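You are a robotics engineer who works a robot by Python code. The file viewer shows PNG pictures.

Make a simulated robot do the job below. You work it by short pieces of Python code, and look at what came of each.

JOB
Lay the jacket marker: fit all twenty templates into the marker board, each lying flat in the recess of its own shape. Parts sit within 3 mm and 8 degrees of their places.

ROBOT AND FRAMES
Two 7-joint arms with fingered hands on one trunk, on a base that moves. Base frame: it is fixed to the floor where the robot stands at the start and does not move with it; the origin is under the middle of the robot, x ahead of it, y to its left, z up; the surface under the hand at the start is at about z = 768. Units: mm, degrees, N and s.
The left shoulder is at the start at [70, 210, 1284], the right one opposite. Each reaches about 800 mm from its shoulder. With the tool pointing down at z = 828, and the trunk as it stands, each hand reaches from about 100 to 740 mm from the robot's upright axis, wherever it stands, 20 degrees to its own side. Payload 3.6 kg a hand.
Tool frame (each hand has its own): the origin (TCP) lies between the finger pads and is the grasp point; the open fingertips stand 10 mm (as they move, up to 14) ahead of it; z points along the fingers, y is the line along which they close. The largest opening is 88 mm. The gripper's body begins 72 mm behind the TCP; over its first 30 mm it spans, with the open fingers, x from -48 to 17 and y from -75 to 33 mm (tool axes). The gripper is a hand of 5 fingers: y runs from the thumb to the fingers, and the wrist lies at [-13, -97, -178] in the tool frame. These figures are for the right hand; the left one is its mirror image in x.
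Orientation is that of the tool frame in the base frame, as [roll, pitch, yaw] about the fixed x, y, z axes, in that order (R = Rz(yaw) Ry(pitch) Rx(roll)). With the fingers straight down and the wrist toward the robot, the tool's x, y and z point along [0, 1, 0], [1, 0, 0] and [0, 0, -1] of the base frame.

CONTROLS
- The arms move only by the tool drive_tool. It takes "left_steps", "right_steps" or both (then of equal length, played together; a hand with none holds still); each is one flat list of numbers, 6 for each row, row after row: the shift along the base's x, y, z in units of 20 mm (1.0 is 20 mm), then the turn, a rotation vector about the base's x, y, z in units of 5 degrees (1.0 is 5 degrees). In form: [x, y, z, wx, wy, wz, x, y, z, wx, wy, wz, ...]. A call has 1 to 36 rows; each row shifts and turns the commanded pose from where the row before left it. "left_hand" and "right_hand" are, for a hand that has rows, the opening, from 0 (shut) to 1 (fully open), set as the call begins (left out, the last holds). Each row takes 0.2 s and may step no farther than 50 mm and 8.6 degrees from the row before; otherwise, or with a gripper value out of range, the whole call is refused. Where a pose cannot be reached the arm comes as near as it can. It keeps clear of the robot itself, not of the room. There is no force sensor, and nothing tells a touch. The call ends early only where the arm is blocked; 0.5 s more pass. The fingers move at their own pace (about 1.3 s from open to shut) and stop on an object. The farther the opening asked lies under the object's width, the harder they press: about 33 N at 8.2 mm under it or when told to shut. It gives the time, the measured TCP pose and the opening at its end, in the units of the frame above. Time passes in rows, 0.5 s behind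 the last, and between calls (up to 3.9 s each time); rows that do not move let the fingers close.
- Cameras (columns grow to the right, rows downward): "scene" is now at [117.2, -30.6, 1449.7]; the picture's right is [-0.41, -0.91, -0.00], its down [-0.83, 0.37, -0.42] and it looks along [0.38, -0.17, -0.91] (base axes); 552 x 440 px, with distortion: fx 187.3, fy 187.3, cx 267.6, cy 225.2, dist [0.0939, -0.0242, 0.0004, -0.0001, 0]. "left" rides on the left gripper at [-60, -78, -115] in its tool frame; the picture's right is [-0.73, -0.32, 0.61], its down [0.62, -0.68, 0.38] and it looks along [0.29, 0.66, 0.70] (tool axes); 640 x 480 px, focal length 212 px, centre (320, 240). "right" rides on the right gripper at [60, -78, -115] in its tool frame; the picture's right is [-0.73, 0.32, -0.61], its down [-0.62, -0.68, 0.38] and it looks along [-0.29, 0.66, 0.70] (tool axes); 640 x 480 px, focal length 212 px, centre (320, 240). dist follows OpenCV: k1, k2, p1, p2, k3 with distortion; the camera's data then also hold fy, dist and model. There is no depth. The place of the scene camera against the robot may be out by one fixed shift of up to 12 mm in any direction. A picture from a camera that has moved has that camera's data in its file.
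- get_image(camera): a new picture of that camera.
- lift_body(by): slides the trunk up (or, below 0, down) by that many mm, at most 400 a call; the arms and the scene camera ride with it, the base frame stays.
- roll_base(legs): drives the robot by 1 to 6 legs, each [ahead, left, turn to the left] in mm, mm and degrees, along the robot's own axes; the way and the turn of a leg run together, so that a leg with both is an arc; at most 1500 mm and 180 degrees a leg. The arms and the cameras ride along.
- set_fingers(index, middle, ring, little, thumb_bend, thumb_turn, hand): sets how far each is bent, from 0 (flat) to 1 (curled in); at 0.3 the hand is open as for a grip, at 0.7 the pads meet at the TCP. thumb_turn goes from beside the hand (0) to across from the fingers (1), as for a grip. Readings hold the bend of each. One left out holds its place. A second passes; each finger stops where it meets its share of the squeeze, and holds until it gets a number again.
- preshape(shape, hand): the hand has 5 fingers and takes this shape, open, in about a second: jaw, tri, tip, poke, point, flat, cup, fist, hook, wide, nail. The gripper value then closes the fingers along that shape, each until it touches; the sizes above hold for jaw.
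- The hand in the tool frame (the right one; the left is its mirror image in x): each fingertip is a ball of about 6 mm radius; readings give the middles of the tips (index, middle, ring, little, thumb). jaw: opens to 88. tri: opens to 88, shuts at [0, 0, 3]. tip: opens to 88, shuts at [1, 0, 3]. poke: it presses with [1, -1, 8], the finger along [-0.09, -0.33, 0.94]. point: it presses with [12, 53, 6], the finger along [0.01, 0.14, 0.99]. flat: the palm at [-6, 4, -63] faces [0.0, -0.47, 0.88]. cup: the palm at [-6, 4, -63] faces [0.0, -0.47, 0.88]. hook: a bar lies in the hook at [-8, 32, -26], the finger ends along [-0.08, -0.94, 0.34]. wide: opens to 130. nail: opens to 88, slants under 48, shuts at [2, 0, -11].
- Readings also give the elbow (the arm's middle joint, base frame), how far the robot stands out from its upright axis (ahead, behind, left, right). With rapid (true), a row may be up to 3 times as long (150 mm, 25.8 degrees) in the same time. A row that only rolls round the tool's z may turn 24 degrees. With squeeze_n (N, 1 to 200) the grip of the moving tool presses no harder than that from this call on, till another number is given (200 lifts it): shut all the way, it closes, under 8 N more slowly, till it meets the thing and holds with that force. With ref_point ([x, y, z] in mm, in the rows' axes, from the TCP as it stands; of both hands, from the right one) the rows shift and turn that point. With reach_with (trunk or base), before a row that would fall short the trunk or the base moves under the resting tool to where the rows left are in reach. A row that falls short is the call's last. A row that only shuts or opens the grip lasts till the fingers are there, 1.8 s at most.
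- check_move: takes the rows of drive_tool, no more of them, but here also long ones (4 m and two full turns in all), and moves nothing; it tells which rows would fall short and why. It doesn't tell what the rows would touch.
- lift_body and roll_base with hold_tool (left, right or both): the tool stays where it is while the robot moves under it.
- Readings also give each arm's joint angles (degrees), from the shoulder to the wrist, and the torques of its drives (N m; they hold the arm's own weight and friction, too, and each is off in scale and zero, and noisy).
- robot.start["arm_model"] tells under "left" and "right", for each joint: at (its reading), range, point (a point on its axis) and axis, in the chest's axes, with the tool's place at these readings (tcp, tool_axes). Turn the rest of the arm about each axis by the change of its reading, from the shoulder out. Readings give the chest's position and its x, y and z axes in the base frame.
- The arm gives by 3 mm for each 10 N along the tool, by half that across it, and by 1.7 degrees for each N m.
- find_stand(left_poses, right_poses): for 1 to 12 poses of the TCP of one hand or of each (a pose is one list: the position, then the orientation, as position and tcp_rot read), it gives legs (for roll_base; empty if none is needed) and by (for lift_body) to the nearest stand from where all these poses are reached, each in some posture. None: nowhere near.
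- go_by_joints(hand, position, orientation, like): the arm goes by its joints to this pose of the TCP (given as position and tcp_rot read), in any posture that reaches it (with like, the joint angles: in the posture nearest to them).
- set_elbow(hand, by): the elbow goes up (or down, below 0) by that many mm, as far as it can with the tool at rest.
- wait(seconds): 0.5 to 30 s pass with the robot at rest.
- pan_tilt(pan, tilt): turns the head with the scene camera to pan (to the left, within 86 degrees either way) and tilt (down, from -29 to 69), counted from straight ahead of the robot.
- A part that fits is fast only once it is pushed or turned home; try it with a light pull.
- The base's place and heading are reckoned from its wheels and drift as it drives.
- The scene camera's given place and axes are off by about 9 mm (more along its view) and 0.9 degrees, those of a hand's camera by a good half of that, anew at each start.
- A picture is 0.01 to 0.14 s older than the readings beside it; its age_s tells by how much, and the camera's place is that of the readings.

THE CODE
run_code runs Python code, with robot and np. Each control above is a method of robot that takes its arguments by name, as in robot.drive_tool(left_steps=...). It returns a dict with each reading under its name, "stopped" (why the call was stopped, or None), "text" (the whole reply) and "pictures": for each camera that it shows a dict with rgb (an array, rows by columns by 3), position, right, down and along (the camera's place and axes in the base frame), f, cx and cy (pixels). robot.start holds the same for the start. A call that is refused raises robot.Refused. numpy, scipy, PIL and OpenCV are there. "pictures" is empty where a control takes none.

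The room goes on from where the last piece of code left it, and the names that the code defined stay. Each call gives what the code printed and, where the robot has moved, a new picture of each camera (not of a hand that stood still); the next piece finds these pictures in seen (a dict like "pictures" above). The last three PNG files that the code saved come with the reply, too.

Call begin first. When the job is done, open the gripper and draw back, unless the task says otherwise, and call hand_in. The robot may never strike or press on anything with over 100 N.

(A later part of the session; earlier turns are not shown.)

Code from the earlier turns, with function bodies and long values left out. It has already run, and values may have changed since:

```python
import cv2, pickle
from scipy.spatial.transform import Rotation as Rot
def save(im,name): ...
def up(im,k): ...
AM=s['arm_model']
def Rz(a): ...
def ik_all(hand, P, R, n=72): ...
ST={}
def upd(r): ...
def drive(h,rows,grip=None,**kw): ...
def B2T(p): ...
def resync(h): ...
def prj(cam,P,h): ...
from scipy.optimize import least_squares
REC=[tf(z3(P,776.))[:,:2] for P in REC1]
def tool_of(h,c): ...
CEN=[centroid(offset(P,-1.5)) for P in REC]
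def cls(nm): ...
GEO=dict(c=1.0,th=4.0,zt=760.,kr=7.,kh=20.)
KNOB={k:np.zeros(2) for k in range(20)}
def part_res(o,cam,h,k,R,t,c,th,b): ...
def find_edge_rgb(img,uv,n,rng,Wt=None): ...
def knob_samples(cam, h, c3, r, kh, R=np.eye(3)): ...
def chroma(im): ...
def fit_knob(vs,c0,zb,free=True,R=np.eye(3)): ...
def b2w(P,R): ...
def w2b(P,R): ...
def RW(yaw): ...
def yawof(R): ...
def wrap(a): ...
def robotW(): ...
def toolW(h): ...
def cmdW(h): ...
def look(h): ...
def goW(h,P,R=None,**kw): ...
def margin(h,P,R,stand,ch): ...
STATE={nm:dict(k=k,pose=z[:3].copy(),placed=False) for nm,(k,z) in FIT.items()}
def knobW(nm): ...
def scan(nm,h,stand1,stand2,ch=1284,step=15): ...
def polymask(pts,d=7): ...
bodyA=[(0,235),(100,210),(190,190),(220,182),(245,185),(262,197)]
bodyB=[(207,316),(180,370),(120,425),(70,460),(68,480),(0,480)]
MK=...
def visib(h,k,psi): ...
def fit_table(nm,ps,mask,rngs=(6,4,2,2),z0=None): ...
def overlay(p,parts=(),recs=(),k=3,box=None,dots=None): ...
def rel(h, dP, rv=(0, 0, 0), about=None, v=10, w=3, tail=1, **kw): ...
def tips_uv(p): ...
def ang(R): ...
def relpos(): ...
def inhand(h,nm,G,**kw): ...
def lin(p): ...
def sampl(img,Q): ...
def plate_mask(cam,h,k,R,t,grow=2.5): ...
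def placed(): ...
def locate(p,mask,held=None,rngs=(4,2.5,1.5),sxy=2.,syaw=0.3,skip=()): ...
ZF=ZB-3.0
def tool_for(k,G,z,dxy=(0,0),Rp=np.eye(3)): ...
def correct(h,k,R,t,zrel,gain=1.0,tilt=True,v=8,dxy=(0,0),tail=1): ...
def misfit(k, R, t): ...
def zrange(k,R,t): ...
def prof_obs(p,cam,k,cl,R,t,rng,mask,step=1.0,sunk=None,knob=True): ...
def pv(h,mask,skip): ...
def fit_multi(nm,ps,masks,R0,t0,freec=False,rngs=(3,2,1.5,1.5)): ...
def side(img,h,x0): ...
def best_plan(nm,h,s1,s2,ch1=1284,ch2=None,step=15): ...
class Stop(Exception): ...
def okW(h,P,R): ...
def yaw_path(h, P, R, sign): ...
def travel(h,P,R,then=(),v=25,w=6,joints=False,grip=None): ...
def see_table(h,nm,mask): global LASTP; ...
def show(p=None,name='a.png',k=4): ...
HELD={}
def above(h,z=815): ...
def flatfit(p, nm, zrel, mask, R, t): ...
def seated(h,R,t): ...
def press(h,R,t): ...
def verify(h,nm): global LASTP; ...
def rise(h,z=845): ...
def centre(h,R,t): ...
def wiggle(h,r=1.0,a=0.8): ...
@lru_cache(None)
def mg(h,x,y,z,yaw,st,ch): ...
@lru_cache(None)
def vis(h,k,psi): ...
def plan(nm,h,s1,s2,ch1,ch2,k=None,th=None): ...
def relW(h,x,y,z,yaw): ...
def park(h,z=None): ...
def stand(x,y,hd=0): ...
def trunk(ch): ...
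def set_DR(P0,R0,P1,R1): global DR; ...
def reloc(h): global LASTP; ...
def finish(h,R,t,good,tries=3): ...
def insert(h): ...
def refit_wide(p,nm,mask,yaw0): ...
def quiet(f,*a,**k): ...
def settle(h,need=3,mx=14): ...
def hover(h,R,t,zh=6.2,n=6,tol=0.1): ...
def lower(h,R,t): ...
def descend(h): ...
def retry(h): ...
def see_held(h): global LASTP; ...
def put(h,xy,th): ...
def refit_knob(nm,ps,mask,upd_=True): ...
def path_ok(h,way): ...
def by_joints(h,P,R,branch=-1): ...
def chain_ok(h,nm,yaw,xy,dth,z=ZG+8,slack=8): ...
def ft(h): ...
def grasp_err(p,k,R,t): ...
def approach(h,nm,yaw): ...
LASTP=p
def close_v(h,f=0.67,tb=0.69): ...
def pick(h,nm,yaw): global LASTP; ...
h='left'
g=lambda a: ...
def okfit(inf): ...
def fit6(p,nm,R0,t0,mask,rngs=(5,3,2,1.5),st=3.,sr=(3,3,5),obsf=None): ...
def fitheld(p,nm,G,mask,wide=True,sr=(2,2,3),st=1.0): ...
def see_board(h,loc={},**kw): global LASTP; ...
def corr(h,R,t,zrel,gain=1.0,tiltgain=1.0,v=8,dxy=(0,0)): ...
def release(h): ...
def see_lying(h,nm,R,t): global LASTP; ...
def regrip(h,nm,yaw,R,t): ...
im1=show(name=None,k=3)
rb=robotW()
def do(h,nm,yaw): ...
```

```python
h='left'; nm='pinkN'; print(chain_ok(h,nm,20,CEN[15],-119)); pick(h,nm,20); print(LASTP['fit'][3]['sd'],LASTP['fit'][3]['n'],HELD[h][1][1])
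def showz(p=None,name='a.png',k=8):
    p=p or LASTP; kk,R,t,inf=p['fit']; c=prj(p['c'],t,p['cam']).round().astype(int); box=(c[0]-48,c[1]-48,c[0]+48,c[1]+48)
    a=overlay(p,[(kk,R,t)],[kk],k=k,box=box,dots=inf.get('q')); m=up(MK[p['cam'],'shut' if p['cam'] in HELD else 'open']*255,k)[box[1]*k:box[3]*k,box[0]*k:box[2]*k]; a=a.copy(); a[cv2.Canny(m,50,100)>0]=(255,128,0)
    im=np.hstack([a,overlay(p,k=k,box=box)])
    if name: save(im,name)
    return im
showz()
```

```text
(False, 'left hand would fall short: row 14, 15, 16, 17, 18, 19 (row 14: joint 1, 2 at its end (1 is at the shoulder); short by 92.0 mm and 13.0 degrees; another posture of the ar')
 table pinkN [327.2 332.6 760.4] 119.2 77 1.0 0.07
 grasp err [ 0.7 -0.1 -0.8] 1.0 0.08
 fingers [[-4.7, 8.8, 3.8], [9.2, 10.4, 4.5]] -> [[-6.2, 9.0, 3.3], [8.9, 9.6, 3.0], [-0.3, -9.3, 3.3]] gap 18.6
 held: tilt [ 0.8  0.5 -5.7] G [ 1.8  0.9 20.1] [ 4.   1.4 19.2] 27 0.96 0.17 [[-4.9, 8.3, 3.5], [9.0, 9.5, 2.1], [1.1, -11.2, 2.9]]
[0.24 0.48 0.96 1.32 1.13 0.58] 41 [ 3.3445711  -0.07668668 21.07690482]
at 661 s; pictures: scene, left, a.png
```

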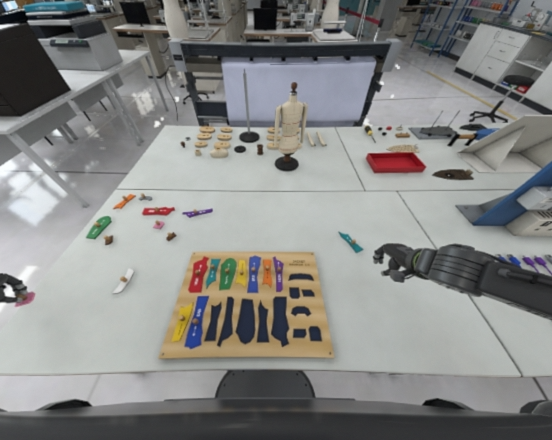

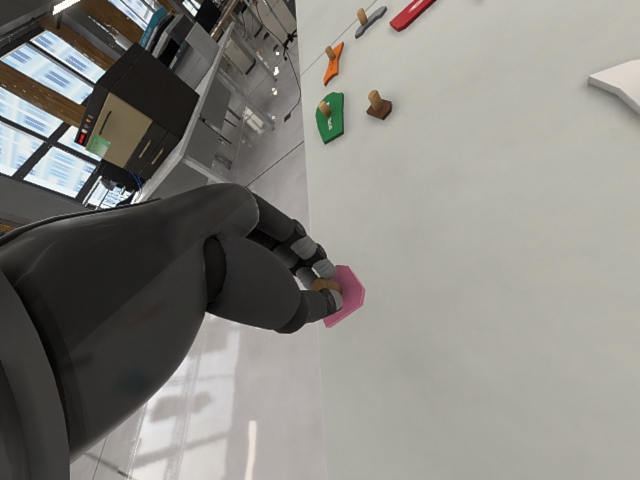

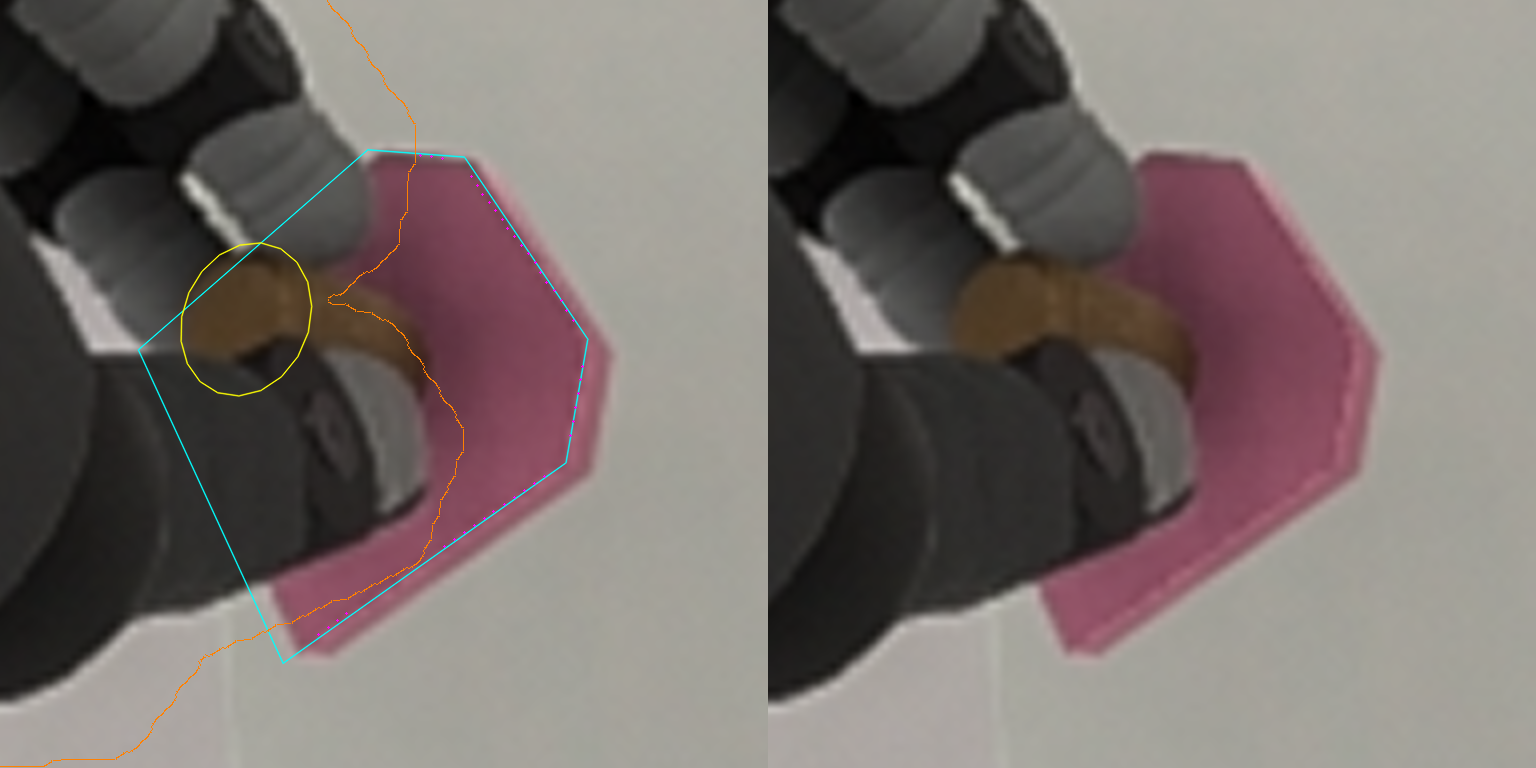

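```python
p=LASTP; c=prj(p['c'],p['fit'][2],h).round().astype(int); o=c-48; print(o)
cp=[(230,0),(290,50),(305,95),(345,135),(375,190),(372,235),(340,262),(310,265),(380,285),(425,330),(430,380),(428,440),(425,490),(380,535),(260,590),(135,620),(75,680),(0,705)]
pts=[tuple((np.array(q)/8+o-0.5).round().astype(int)) for q in cp]
MK['left','wide']=MK['left','shut'].copy()
MK['left','shut']=polymask(bodyA+[(293,214),(308,235)]+pts+[(240,326)]+bodyB,d=3)
for i in range(2): R,t,inf=see_held(h); print(t.round(1),ang(R).round(1),HELD[h][1][1].round(2),inf['n'],inf['fr'],inf['e'],inf['sd'])
showz(); print(ST['left_joint angles'],B2T(ST['left_elbow']))
G=HELD[h][1]; Pt,Rt=tool_for(15,G,815); print(yawof(Rt))
for mid in([],[(np.array([420,0,840.]),RW(0))],[(np.array([450,-100,840.]),RW(-30))],[(np.array([450,-250,840.]),RW(-30))]):
    print(path_ok(h,mid+[(Pt,Rt),(Pt-[0,0,50],Rt)]))
```

```text
[289 246]
[326.5 334.1 815.1] [ -3.4  -7.5 114.5] [ 3.51  0.12 21.13] 54 0.9 0.08 [0.19 0.42 0.82 1.17 0.95 0.5 ]
[326.5 334.1 815.1] [ -4.2  -8.3 114.9] [ 3.54  0.15 21.07] 54 0.9 0.07 [0.19 0.42 0.82 1.16 0.95 0.5 ]
[28.4, 95.0, -76.5, 73.1, 142.5, -12.7, -38.2] [  63.00159941  169.57440394 1208.5       ]
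-94.90914562008959
(True, 'every row is in reach')
(True, 'every row is in reach')
(True, 'every row is in reach')
(True, 'every row is in reach')
at 661 s; pictures: scene, a.png
```

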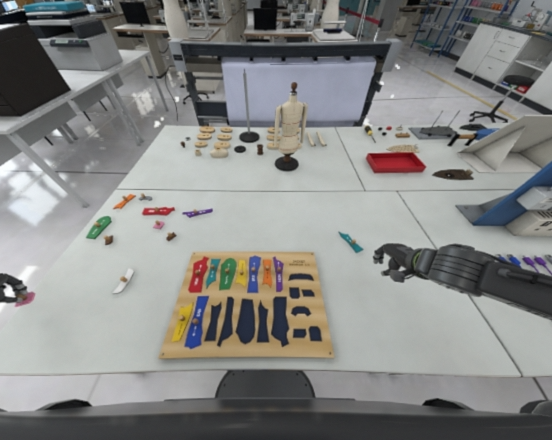

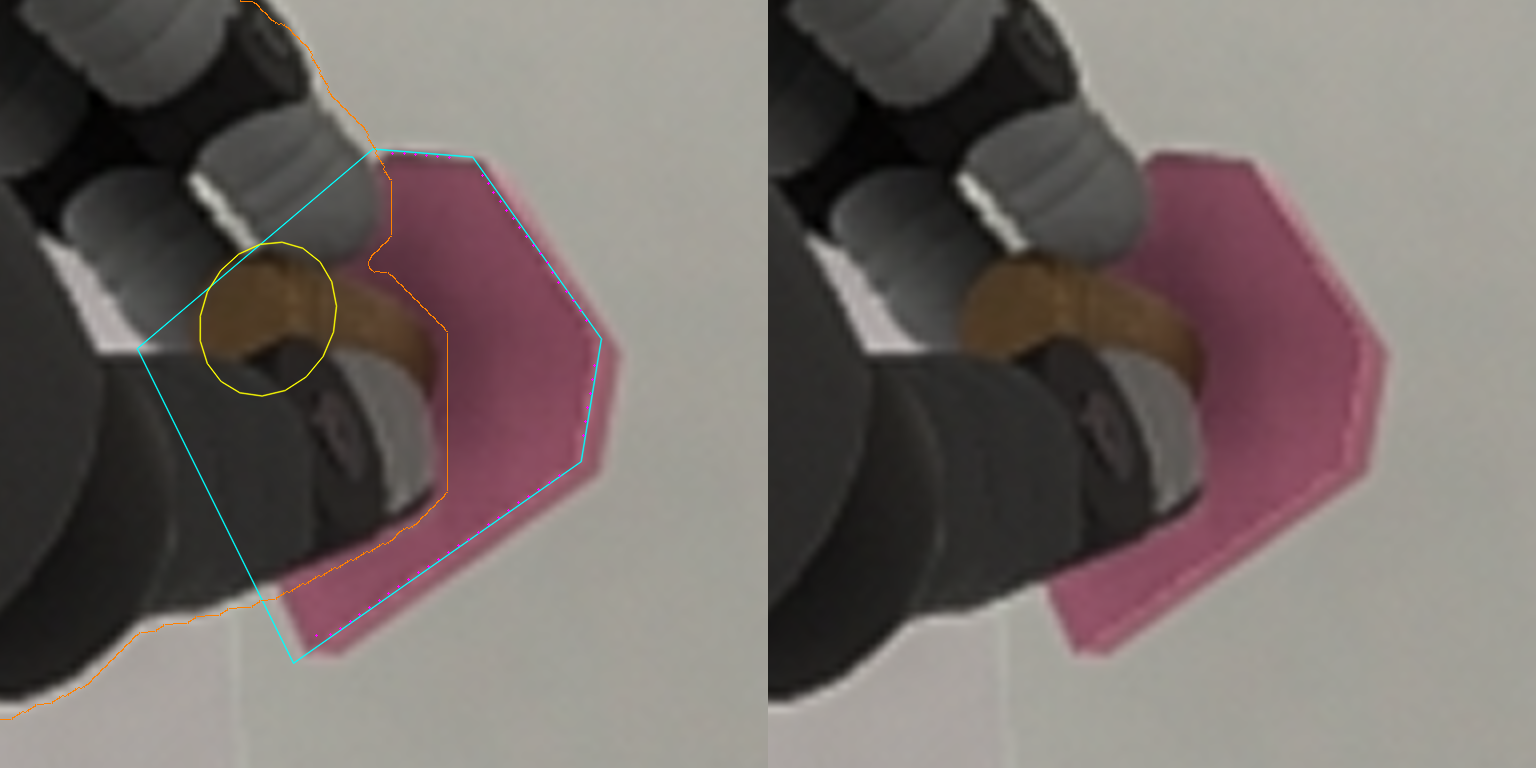

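```python
def hand_mask_other(cam,hc,h,P,R):
    # mask of hand h (tool pose P,R) in the picture of camera hc
    m=np.zeros((480,640),np.uint8); sg=-1 if h=='left' else 1; tips=np.array(ST[h+'_fingertips']); B_=[]
    for j in(0,1):
        a=tips[j]; b=a+[sg*1.5,7,-19]; c=b+[sg*2,12,-18]; d=c+[sg*2,8,-30]
        B_+=[(a+(b-a)*s_,7.0+s_) for s_ in np.linspace(0,1,6)]+[(b+(c-b)*s_,9) for s_ in np.linspace(0,1,6)]+[(c+(d-c)*s_,12) for s_ in np.linspace(0,1,6)]
    a=tips[4]; b=a+[sg*5,-15,-38]; B_+=[(a+(b-a)*s_,7.5+4*s_) for s_ in np.linspace(0,1,10)]
    B_+=[(np.array([-sg*22,8,-50.]),24),(np.array([-sg*8,0,-80.]),45),(np.array([-sg*13,-45,-115.]),55),(np.array([-sg*13,-97,-178.]),65),(np.array([sg*60,-78,-115.]),35)]
    for q,r in B_:
        W=P+R@q; d=(W-cam[1])@cam[0]
        if d[2]<r+5: continue
        e=(W-cam[1])/np.linalg.norm(W-cam[1]); u=np.cross(e,[0,0,1.]); u/=np.linalg.norm(u); v=np.cross(e,u); a=np.linspace(0,2*np.pi,14)[:,None]
        uv=prj(cam,W+r*(np.cos(a)*u+np.sin(a)*v),hc)
        if np.isfinite(uv).all() and np.abs(uv).max()<4000: cv2.fillConvexPoly(m,cv2.convexHull(uv.round().astype(np.int32)),1)
    return m
def fitN(ps,masks,nm,R0,t0,rngs=(4,3,2,1.5,1.5),st=1.0,sr=(1.5,1.5,4)):
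    k=STATE[nm]['k']; x=np.zeros(6); piv=np.r_[KNOB[k],15.]
    def ps_(x):
        R=Rot.from_rotvec(np.radians(x[3:])).as_matrix()@R0; return R,t0+R0@piv+x[:3]-R@piv
    W=0.35/np.r_[np.ones(3)*st,sr]
    for rng in rngs:
        obs=[(p,prof_obs(p,p['c'],k,cls(nm),*ps_(x),rng,m,step=0.8)) for p,m in zip(ps,masks)]; obs=[(p,o) for p,o in obs if o and len(o['q'])>3]
        if not obs: return R0,t0,dict(fr=0,e=9,n=0,inl=0,q=None)
        c=max(0.3,rng*0.15); res=lambda x:np.concatenate([part_res(o,p['c'],p['cam'],k,*ps_(x),GEO['c'],GEO['th'],-0.25) for p,o in obs])
        def f(x): r=res(x); return np.r_[np.sign(r)*c*np.sqrt(np.log1p((r/c)**2)),x*W]
        sol=least_squares(f,x,method='lm',max_nfev=150); x=sol.x
    r=res(x); cov=np.linalg.inv(sol.jac.T@sol.jac+1e-9*np.eye(6))*0.35**2; R,t=ps_(x)
    for p in ps: p['fit']=(k,R,t,dict(q=None))
    for p,o in obs: p['fit']=(k,R,t,dict(q=o['q']))
    return R,t,dict(fr=round(float((np.abs(r)<0.7).sum()/sum(o['ntot'] for p,o in obs)),2),inl=round(float((np.abs(r)<0.7).mean()),2),e=round(float(1.48*np.median(np.abs(r))),2),n=len(r),ns=[len(o['q']) for p,o in obs],sd=np.sqrt(np.diag(cov)).round(2),q=ps[0]['fit'][3]['q'])
def see2(h,sr=(1.5,1.5,4),st=1.0,rngs=(4,3,2,1.5,1.5),loc={}):
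    global LASTP,LASTQ
    nm,G=HELD[h]; k=STATE[nm]['k']; oh='right' if h=='left' else 'left'
    p=look(h); Pm,Rm=p['tool0']; li=locate(p,MK[h,'shut'],(k,Rm@G[0],Pm+Rm@G[1]),**loc); Pm,Rm=tool_of(h,p['c']); R0,t0=Rm@G[0],Pm+Rm@G[1]
    q=look(oh); m2=MK[oh,'open']|hand_mask_other(q['c'],oh,h,Pm,Rm); l2=locate(q,cv2.dilate(m2,np.ones((7,7))),(k,R0,t0),**loc); m2=MK[oh,'open']|hand_mask_other(q['c'],oh,h,Pm,Rm); q['m']=m2; p['m']=MK[h,'shut']
    R,t,inf=fitN([p,q],[p['m'],m2],nm,R0,t0,rngs=rngs,st=st,sr=sr); G2=(Rm.T@R,Rm.T@(t-Pm)); LASTP,LASTQ=p,q; p['inf']=inf
    err=np.r_[t-np.r_[CEN[k],ZF],ang(R)]
    print(' err',err.round(1),'mis',round(misfit(k,R,t),2),'z',np.round(zrange(k,R,t),1),'| loc',li['n'],li['e'],l2['n'],l2['e'],'| part',inf.get('ns'),inf['fr'],inf['inl'],inf['e'],inf.get('sd'),'G',G2[1].round(1))
    if inf['fr']<0.5 or li['n']<40 or l2['n']<40: show2(); raise Stop('poor stereo fit')
    if np.abs(err[3:5]).max()>10: show2(); raise Stop('large tilt')
    HELD[h]=(nm,G2); return R,t,err
def show2(name='a.png',k=6,w=48):
    rows=[]
    for p in(LASTP,LASTQ):
        kk,R,t,inf=p['fit']; c=np.clip(prj(p['c'],t,p['cam']).round().astype(int),w,[640-w,480-w]); box=(c[0]-w,c[1]-w,c[0]+w,c[1]+w)
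        a=overlay(p,[(kk,R,t)],[kk],k=k,box=box,dots=inf.get('q')).copy(); m=up(p['m']*255,k)[box[1]*k:box[3]*k,box[0]*k:box[2]*k]; a[cv2.Canny(m,50,100)>0]=(255,128,0)
        rows.append(np.hstack([a,overlay(p,k=k,box=box)]))
    save(np.vstack(rows),name)
# in-hand pose: level, as it lay on the table
Pm,Rm=LASTP['tool0']; R,t,inf=fit6(LASTP,nm,Rz(np.radians(114)),Pm+Rm@[3,1,19.8],MK[h,'shut'],rngs=(4,3,2,1.5),st=np.array([2,2,0.2]),sr=(0.3,0.3,4)); HELD[h]=(nm,(Rm.T@R,Rm.T@(t-Pm))); print(HELD[h][1][1],ang(R),inf['fr'])
Pt,Rt=tool_for(15,HELD[h][1],815); travel(h,Pt,Rt,v=20,w=5)
travel('right',[400,-630,850],RW(25)); R,t,err=see2(h,loc=dict(rngs=(8,5,3,2,1.5),sxy=4,syaw=0.5),rngs=(6,4,3,2,1.5)); show2()
```

```text
[ 2.76841144 -0.6901587  19.91225904] [  0.05916613  -0.21412366 111.75016324] 0.71
move off by [ 88.3 271.6   3.9] 41.7 -> resync
Traceback (most recent call last):
  File "code80", line 52, in <module>
    Pt,Rt=tool_for(15,HELD[h][1],815); travel(h,Pt,Rt,v=20,w=5)
                                       ~~~~~~^^^^^^^^^^^^^^^^^^
  File "code43", line 27, in travel
    if r.get('bad'): raise Stop('travel fell short')
                     ^^^^^^^^^^^^^^^^^^^^^^^^^^^^^^^
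Stop: travel fell short
at 667 s; pictures: scene, left
```

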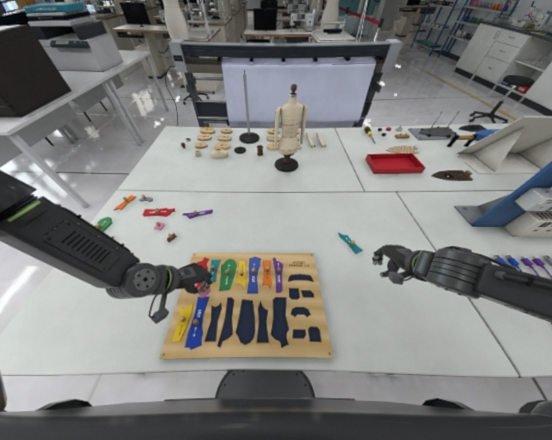

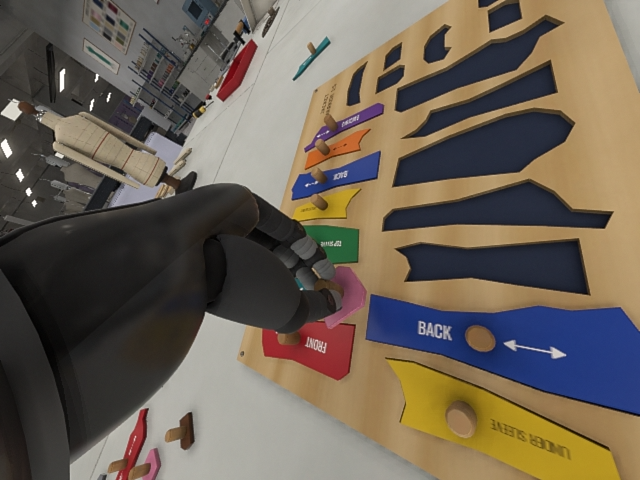

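```python
print(ST['left_joint angles'],B2T(ST['left_elbow']),toolW(h)[0])
r=upd(robot.set_elbow(hand='left',by=-130)); resync(h); print(ST['left_joint angles'],B2T(ST['left_elbow']),toolW(h)[0])
print(path_ok(h,[(Pt,Rt),(Pt-[0,0,50],Rt)]))
```

```text
[-66.1, 146.5, 6.0, 129.7, 145.3, 30.2, -49.4] [ 301.88693925   30.17094484 1288.        ] [ 346.34329638 -156.21087039  838.8       ]
[-66.1, 146.4, 6.0, 129.6, 145.3, 30.1, -49.4] [ 302.98036838   30.67533827 1290.9       ] [ 346.57377574 -156.55274649  838.7       ]
(False, 'left hand would fall short: row 1, 2, 3, 4 (row 1: joint 1, 2 at its end (1 is at the shoulder); short by 91.0 mm and 13.0 degrees; another posture of the arm reaches the')
at 667 s; pictures: scene
```

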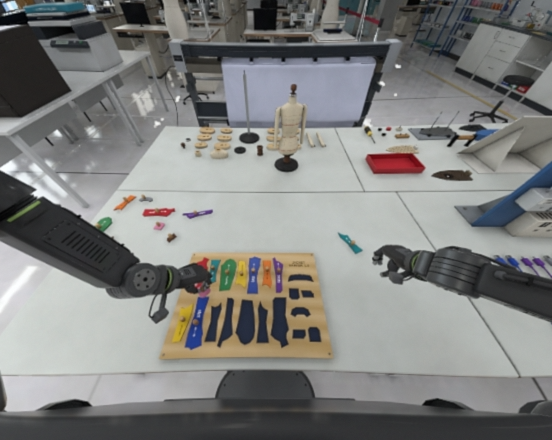

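```python
R,t,inf=see_held(h); print(t.round(1),ang(R).round(1),yawof(toolW(h)[1]))
Pm,Rm=LASTP['tool0']; R,t,inf=fit6(LASTP,nm,Rz(np.radians(ang(R)[2])),Pm+Rm@[3,0,19.8],MK[h,'shut'],rngs=(4,3,2,1.5),st=np.array([2,2,0.2]),sr=(0.3,0.3,4)); HELD[h]=(nm,(Rm.T@R,Rm.T@(t-Pm)))
th=ang(R)[2]
for xy in([340,40],[340,100],[340,160]):
    Rt=Rz(np.radians(th))@HELD[h][1][0].T; print(xy,path_ok(h,[(np.r_[xy,838.],Rt),(np.r_[xy,777.],Rt),(np.r_[xy,950.],Rt)]))
```

```text
[ 347.8 -154.3  818.9] [-13.6   1.2  42. ] -49.93528877286627
[340, 40] (True, 'every row is in reach')
[340, 100] (True, 'every row is in reach')
[340, 160] (True, 'every row is in reach')
at 667 s; pictures: scene
```

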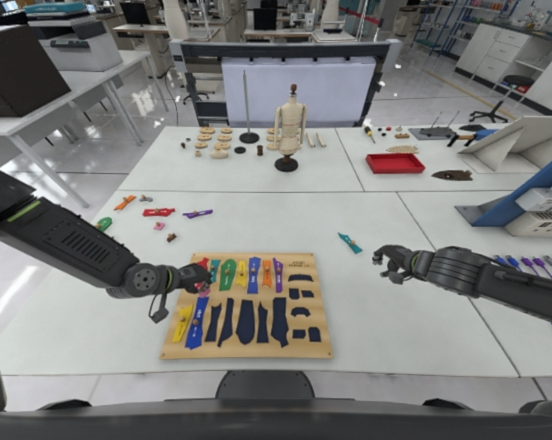

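```python
print(ang(toolW(h)[1]).round(1))
travel(h,[340,30,838],RW(-50),v=15,w=3); rel(h,[0,0,790-toolW(h)[0][2]],v=10); print(toolW(h)[0])
rel(h,[0,0,779.3-toolW(h)[0][2]],v=2.5); print(toolW(h)[0])
p=look(h); Pm,Rm=p['tool0']; R,t,inf=fit6(p,nm,Rz(np.radians(42)),np.r_[(Pm+Rm@[3,0,19.8])[:2],GEO['zt']],MK[h,'shut'],rngs=(5,4,3,2,1.5),st=np.array([2,2,0.2]),sr=(0.3,0.3,5)); print(t,ang(R),inf['fr'])
drive(h,[[0]*6],grip=0.33); rel(h,[0,0,10],v=5,tail=0); rel(h,[0,0,35],v=12,tail=2); del HELD[h]
STATE[nm]['pose']=np.r_[t[:2],ang(R)[2]]; see_table(h,nm,MK[h,'open']); showz(k=6)
for z in(900,950,1000): print(z,okW(h,[340,30,z],RW(-50)),okW(h,[400,100,z],RW(-30)))
```

```text
[-178.8   -0.7   40.1]
[341.55638736  31.94710978 790.1       ]
[340.56487914  31.16167267 781.8       ]
[343.87960537  33.59881444 760.315801  ] [-0.12761386 -0.04411568 41.47215145] 1.0
 table pinkN [342.2  34.7 760.3] 39.7 64 1.0 0.1
900 True True
950 True True
1000 True True
at 677 s; pictures: scene, left, a.png
```

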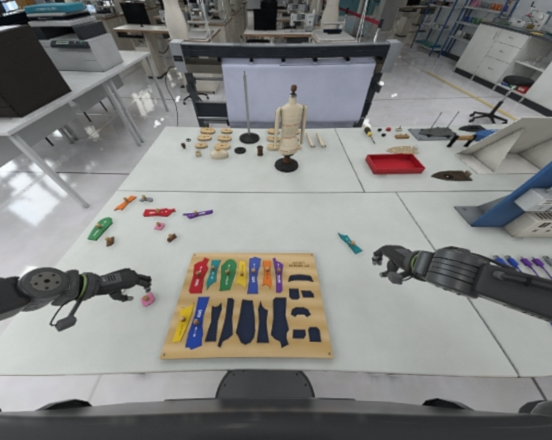

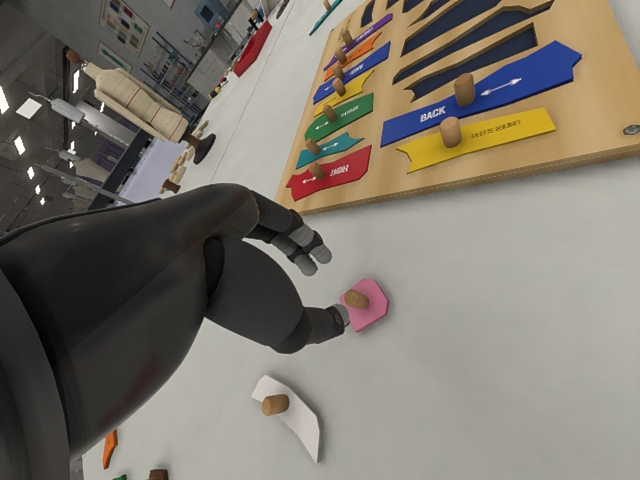

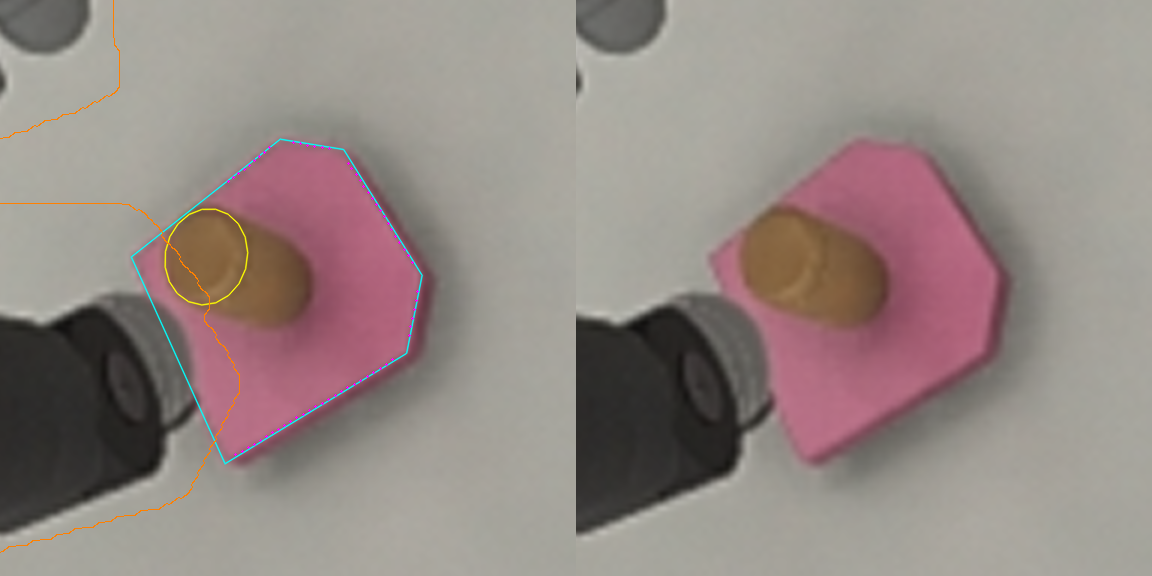

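```python
def by_joints(h,P,R,branch=-1,j2=45):
    rb=robotW(); M=Rz(np.radians(rb[2])); ch=ST['chest position'][2]; sg=1 if h=='left' else -1
    o=ik_all(h,M.T@(np.array(P,float)-[rb[0],rb[1],ch]),M.T@R,72); rg=np.array(AM[h]['range'])
    o=[(min(np.minimum(q-rg[:,0],rg[:,1]-q).min(),20)-0.3*abs(q[1]-j2),q) for q,e in o if q[5]*branch>0 and q[1]<75 and q[2]<20 and e[1]*sg>230 and e[2]+ch>960]
    q=max(o,key=lambda x:x[0])[1]; Pb,Rb=w2b(np.array(P,float),R); print('like',q.round())
    upd(robot.go_by_joints(hand=h,position=[float(x) for x in Pb],orientation=[float(x) for x in Rot.from_matrix(Rb).as_euler('xyz',degrees=True)],like=[float(x) for x in q])); upd(robot.wait(seconds=0.5)); resync(h)
    print('by joints',ST[h+'_joint angles'],(toolW(h)[0]-P).round(1))
rise(h,900); travel(h,[450,80,1010],RW(-20)); print(ST['left_joint angles']); by_joints(h,[520,0,1000],RW(0))
for yaw in(-60,-50,-30): print(yaw,chain_ok(h,nm,yaw,CEN[15],-40))
```

```text
[-15.1, 121.2, -15.7, 106.9, 140.4, -18.5, -34.2]
like [ 113.   71. -124.  109.   65.  -48.   48.]
by joints [105.5, 73.1, -115.6, 109.4, 64.1, -49.6, 46.8] [ 0.6 -0.1 -0.8]
-60 (True, 'every row is in reach')
-50 (True, 'every row is in reach')
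-30 (True, 'every row is in reach')
at 685 s; pictures: scene, left
```

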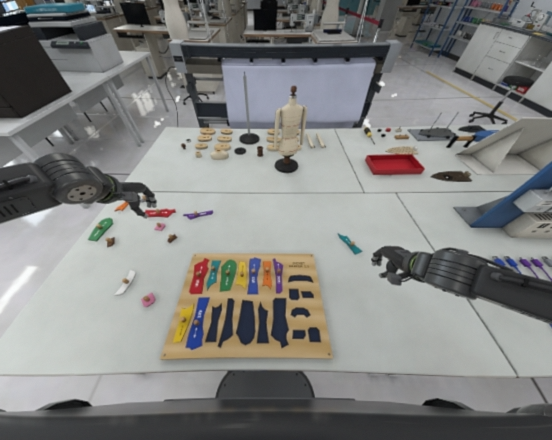

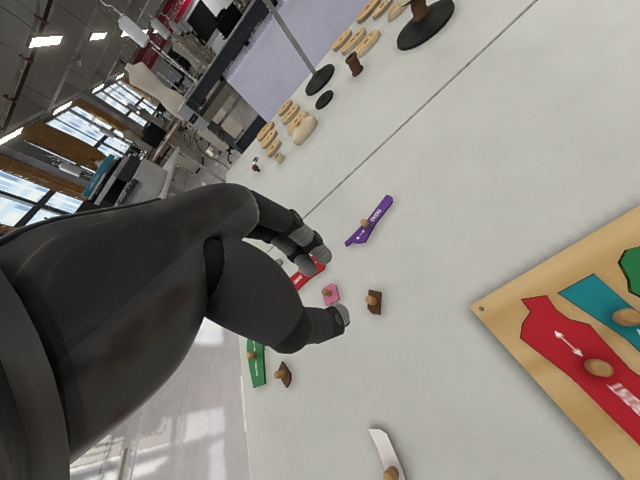

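```python
def tidy(h,lim=55):
    for i in range(3):
        j2=ST[h+'_joint angles'][1]
        if j2<lim: break
        upd(robot.set_elbow(hand=h,by=-50)); 
        if ST[h+'_joint angles'][1]>j2-2: break
    print('posture',ST[h+'_joint angles'],round(ST[h+'_elbow'][2]))
def held_small(h,G):
    global LASTP
    nm=HELD[h][0]; p=look(h); Pm,Rm=p['tool0']; R,t,inf=fit6(p,nm,Rm@G[0],Pm+Rm@G[1],MK[h,'shut'],rngs=(6,4,3,2,1.5),st=np.array([2,2,0.3]),sr=(0.5,0.5,8))
    p['fit']=(STATE[nm]['k'],R,t,inf); LASTP=p; HELD[h]=(nm,(Rm.T@R,Rm.T@(t-Pm))); print(' held',ang(R).round(1),'G',G[1].round(1),HELD[h][1][1].round(1),inf['n'],inf['fr'],inf['e'],ft(h)[0])
    if inf['fr']<0.5: showz(k=6); raise Stop('poor small fit')
    return R,t,inf
def pick_small(h,nm,yaw):
    G=approach(h,nm,yaw); HELD[h]=(nm,G); close_v(h); upd(robot.wait(seconds=1.5))
    rel(h,[0,0,6],v=3,tail=3); held_small(h,G); rel(h,[0,0,51],v=15,tail=1)
travel(h,[420,20,860],RW(-40)); tidy(h); print(chain_ok(h,nm,-55,CEN[15],-40))
pick_small(h,nm,-55); tidy(h)
Pt,Rt=tool_for(15,HELD[h][1],815); travel(h,Pt,Rt,then=[(Pt-[0,0,50],Rt)],v=20,w=5)
travel('right',[400,-630,850],RW(25)); R,t,err=see2(h,loc=dict(rngs=(8,5,3,2,1.5),sxy=4,syaw=0.5),rngs=(6,4,3,2,1.5)); show2()
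```

```text
posture [-8.9, 58.6, 1.0, 105.1, 77.5, -58.2, -34.6] 1056
(True, 'every row is in reach')
 table pinkN [341.1  33.1 760.3] 40.0 75 1.0 0.11
 grasp err [-0.2 -0.8 -0.6] 1.0 0.1
 fingers [[-5.6, 10.2, 4.0], [9.8, 10.3, 2.8]] -> [[-3.7, 11.5, 2.9], [9.0, 11.5, 4.2], [-0.8, -8.2, 3.0]] gap 19.7
 held [-0.6  0.2 36.7] G [ 1.8  0.6 19.9] [ 3.1  2.1 19.8] 43 0.91 0.31 [[-4.3, 9.2, 3.6], [10.2, 8.9, 2.8], [0.2, -8.9, 2.8]]
posture [-23.7, 47.6, 19.1, 107.4, 81.8, -71.8, -60.0] 1024
 err [ 0.8 -0.1 47.5 -2.2  1.1 -2.1] mis 0.75 z [46.6 48.4] | loc 526 0.2 319 0.11 | part [56, 67] 0.78 0.94 0.15 [0.05 0.04 0.05 0.26 0.27 0.25] G [ 3.1  2.1 19.6]
at 712 s; pictures: scene, right, left, a.png
```

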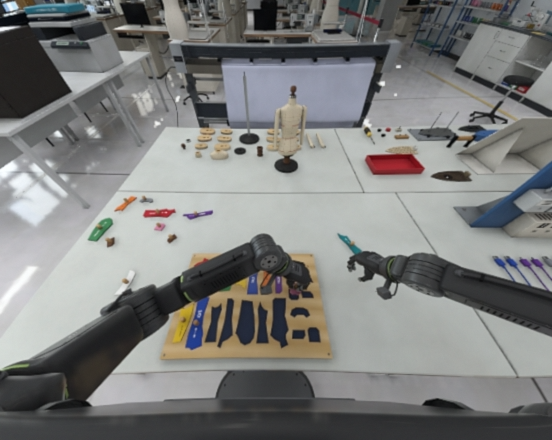

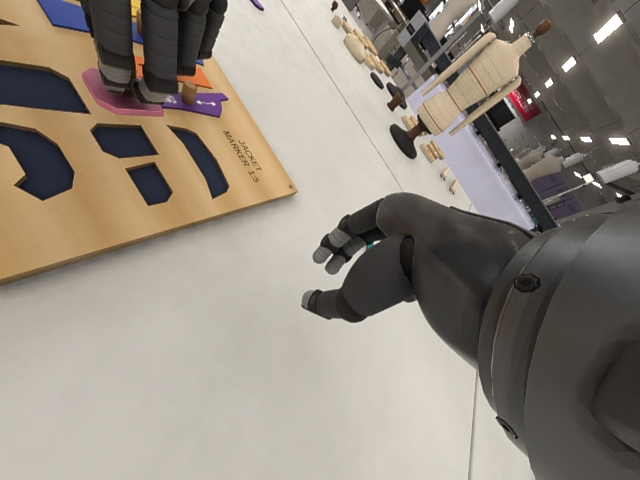

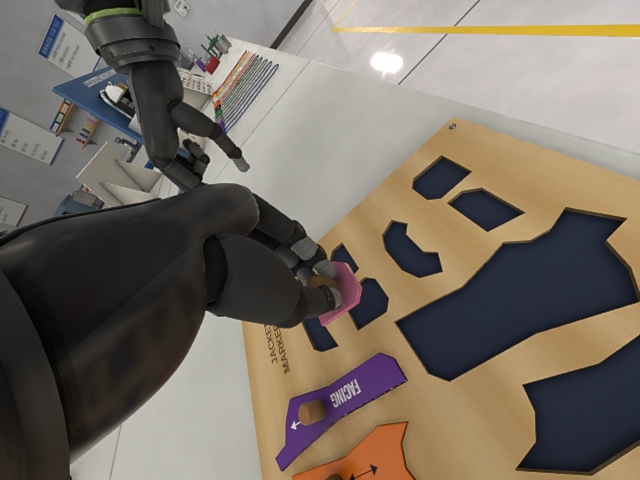

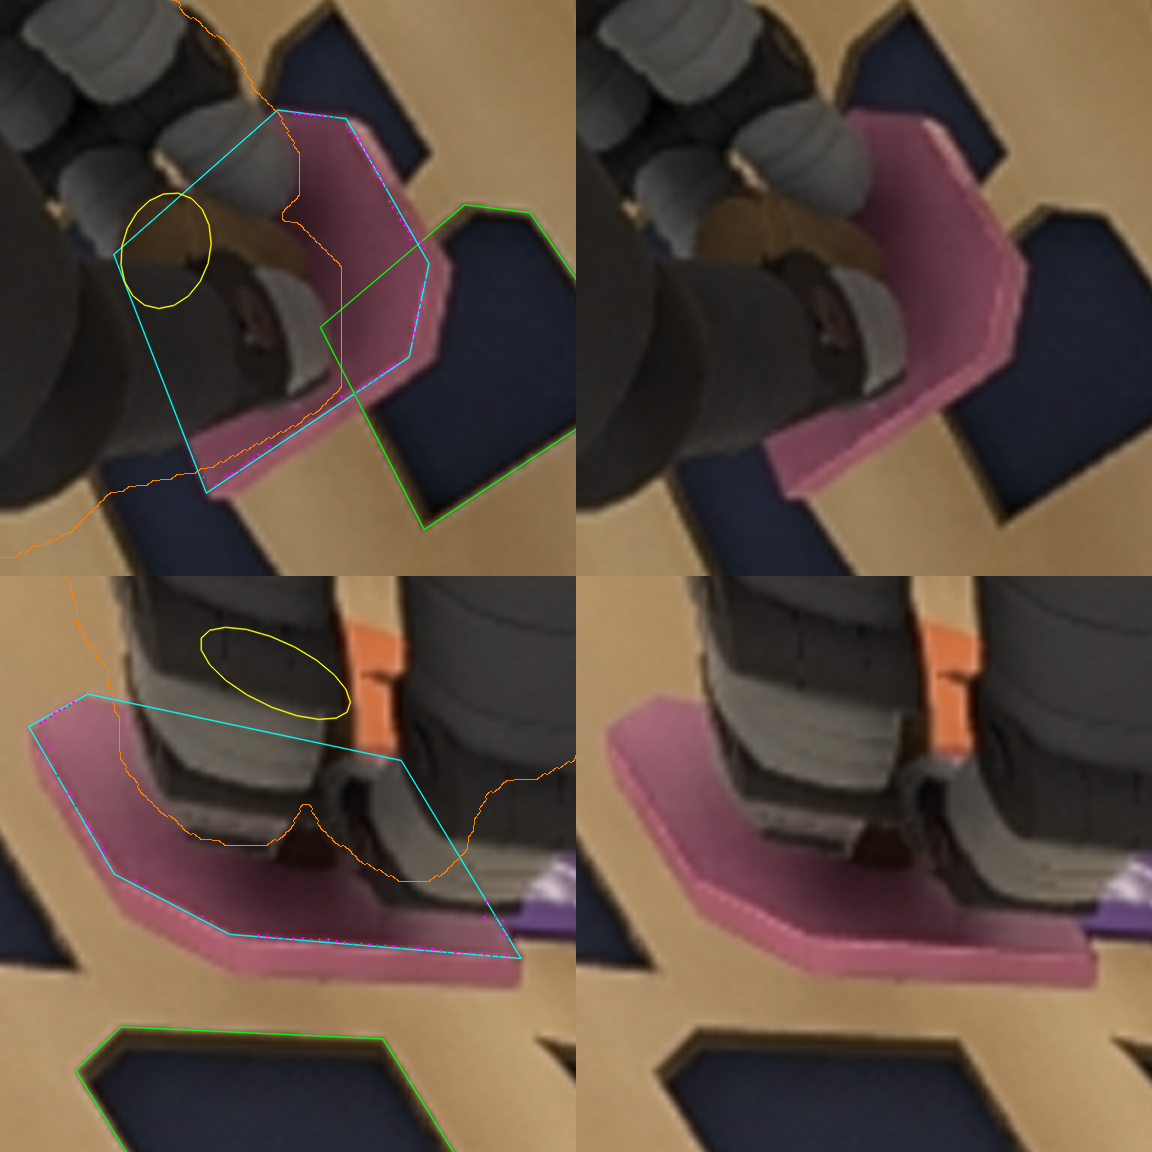

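```python
_hmo=hand_mask_other
def hand_mask_other(cam,hc,h,P,R): return cv2.dilate(_hmo(cam,hc,h,P,R),cv2.getStructuringElement(cv2.MORPH_ELLIPSE,(7,7)))
def lower2(h,R,t):
    k=STATE[HELD[h][0]]['k']
    if t[2]-ZF>35: corr(h,R,t,28,v=12,tiltgain=0.5); R,t,err=see2(h)
    corr(h,R,t,12,v=8,tiltgain=0.6); R,t,err=see2(h)
    for i in range(7):
        corr(h,R,t,6,gain=0.7,tiltgain=0.6 if np.abs(ang(R)[:2]).max()>1.2 else 0); R,t,err=see2(h,rngs=(3,2,1.5,1.5))
        if misfit(k,R,t)<0.06*i and t[2]-ZF<7.5: break
    rel(h,[0,0,-(t[2]-ZF+0.8)],v=2.2,tail=1); R,t,err=see2(h,sr=(3,3,4),st=1.5)
    return R,t,seated2(k,R,t)
def seated2(k,R,t): return t[2]-ZF<0.9 and zrange(k,R,t)[1]<1.8 and misfit(k,R,t)<0.55
R,t,good=lower2(h,R,t); print(good); show2()
```

```text
err [ 0.3  0.  26.8 -0.9  0.7  1. ] mis -0.07 z [26.3 27.2] | loc 468 0.2 260 0.12 | part [40, 52] 0.63 0.97 0.1 [0.09 0.06 0.1  0.29 0.47 0.51] G [ 2.8  2.1 19.9]
 err [ 0.6  0.8 12.4  0.9  0.3 -0.2] mis 0.26 z [12.  12.7] | loc 433 0.23 225 0.1 | part [53, 57] 0.76 0.94 0.13 [0.06 0.04 0.07 0.36 0.35 0.28] G [ 2.8  2.  19.8]
 err [-1.1  1.3  4.  -2.5  0.6 -0.2] mis 1.15 z [3.  4.8] | loc 407 0.21 204 0.11 | part [68, 63] 0.85 0.97 0.29 [0.07 0.05 0.08 0.4  0.45 0.3 ] G [ 2.2  1.9 21. ]
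 err [ 0.9  1.4  5.5  1.8 -0.5  0.7] mis 0.97 z [4.9 6.2] | loc 408 0.21 206 0.11 | part [56, 50] 0.7 0.97 0.12 [0.08 0.04 0.08 0.52 0.52 0.28] G [ 3.4  0.8 21.5]
 err [-0.6 -1.4  7.7  0.2  0.1  0.2] mis 0.86 z [7.7 7.8] | loc 409 0.21 201 0.1 | part [49, 63] 0.83 0.98 0.12 [0.06 0.04 0.07 0.38 0.33 0.28] G [ 3.   2.1 19.7]
 err [-0.1 -0.9  6.7  0.5  0.1 -0.3] mis 0.38 z [6.5 6.9] | loc 399 0.2 199 0.12 | part [52, 58] 0.82 0.98 0.12 [0.06 0.04 0.08 0.41 0.35 0.29] G [ 2.9  2.1 19.7]
 err [-0.5  0.1  6.3  0.5  0.8 -0.3] mis -0.12 z [5.9 6.6] | loc 406 0.22 203 0.12 | part [50, 56] 0.8 0.99 0.12 [0.06 0.05 0.08 0.39 0.36 0.28] G [ 2.9  2.1 19.8]
 err [-0.5 -1.  -1.7 -3.1 -0.1 -0.3] mis 0.41 z [-2.6 -0.7] | loc 395 0.2 188 0.11 | part [64, 67] 0.86 0.94 0.27 [0.08 0.05 0.15 0.9  0.48 0.28] G [ 3.3  3.2 21.7]
True
at 718 s; pictures: scene, left, a.png
```

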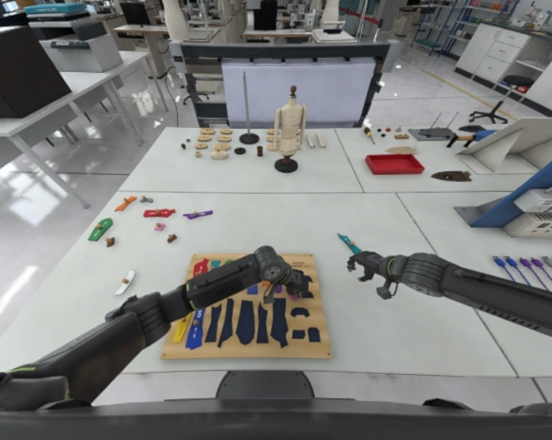

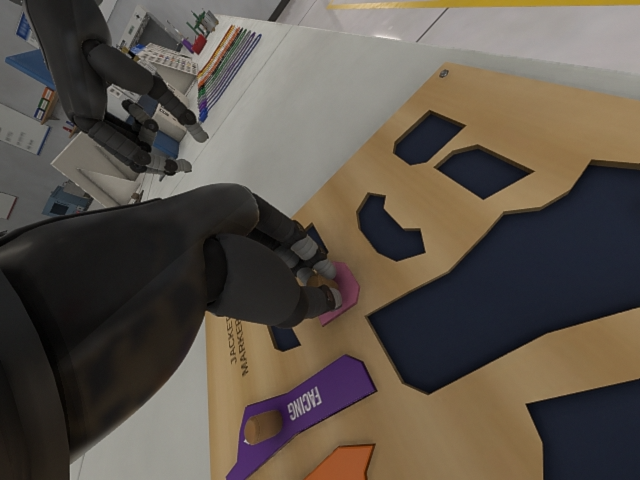

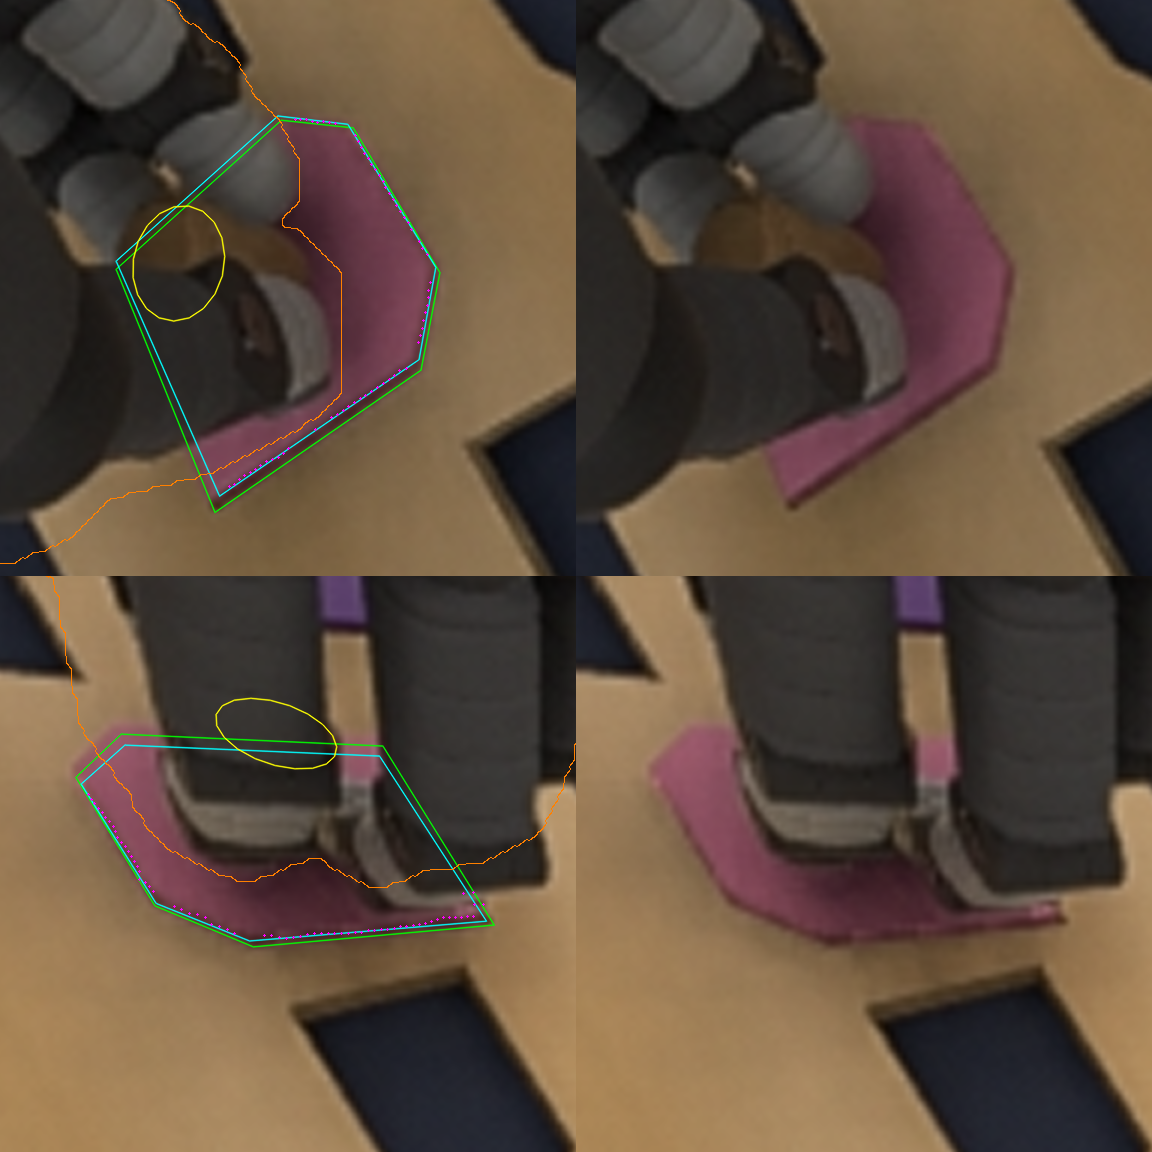

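```python
def verify2(nm,h='left'):
    global LASTP,LASTQ
    S=STATE[nm]; k=S['k']; oh='right' if h=='left' else 'left'; R0,t0=np.eye(3),np.r_[CEN[k],ZF]
    p=look(h); p['m']=MK[h,'open']; li=locate(p,p['m']|plate_mask(p['c'],h,k,R0,t0),skip=[nm]); Pm,Rm=tool_of(h,p['c'])
    q=look(oh); q['m']=MK[oh,'open']|hand_mask_other(q['c'],oh,h,Pm,Rm); l2=locate(q,q['m']|plate_mask(q['c'],oh,k,R0,t0),skip=[nm]); LASTP,LASTQ=p,q
    R,t,inf=fitN([p,q],[p['m'],q['m']],nm,R0,t0,st=2,sr=(3,3,3))
    print(' released',nm,np.r_[t-t0,ang(R)].round(2),'mis',round(misfit(k,R,t),2),inf.get('ns'),inf['fr'],inf['e'],'| loc',li['n'],li['e'],l2['n'],l2['e'])
    S.update(R=Rz(np.radians(ang(R)[2])),t=np.r_[t[:2],ZF],pose=np.r_[t[:2],ang(R)[2]]); return R,t,inf
def release2(h):
    nm=HELD[h][0]; S=STATE[nm]; k=S['k']
    drive(h,[[0]*6],grip=0.27); u=-cmdW(h)[1][:,2]; rel(h,u*12,v=4,tail=0); rel(h,[0,0,38],v=12,tail=2)
    S.update(placed=True,R=np.eye(3),t=np.r_[CEN[k],ZF]); del HELD[h]
    return verify2(nm,h)
release2(h); show2()
```

```text
released pinkN [-0.55 -0.01 -0.12  0.11  0.11 -1.06] mis 0.12 [81, 111] 1.0 0.12 | loc 507 0.21 274 0.13
at 722 s; pictures: scene, left, a.png
```

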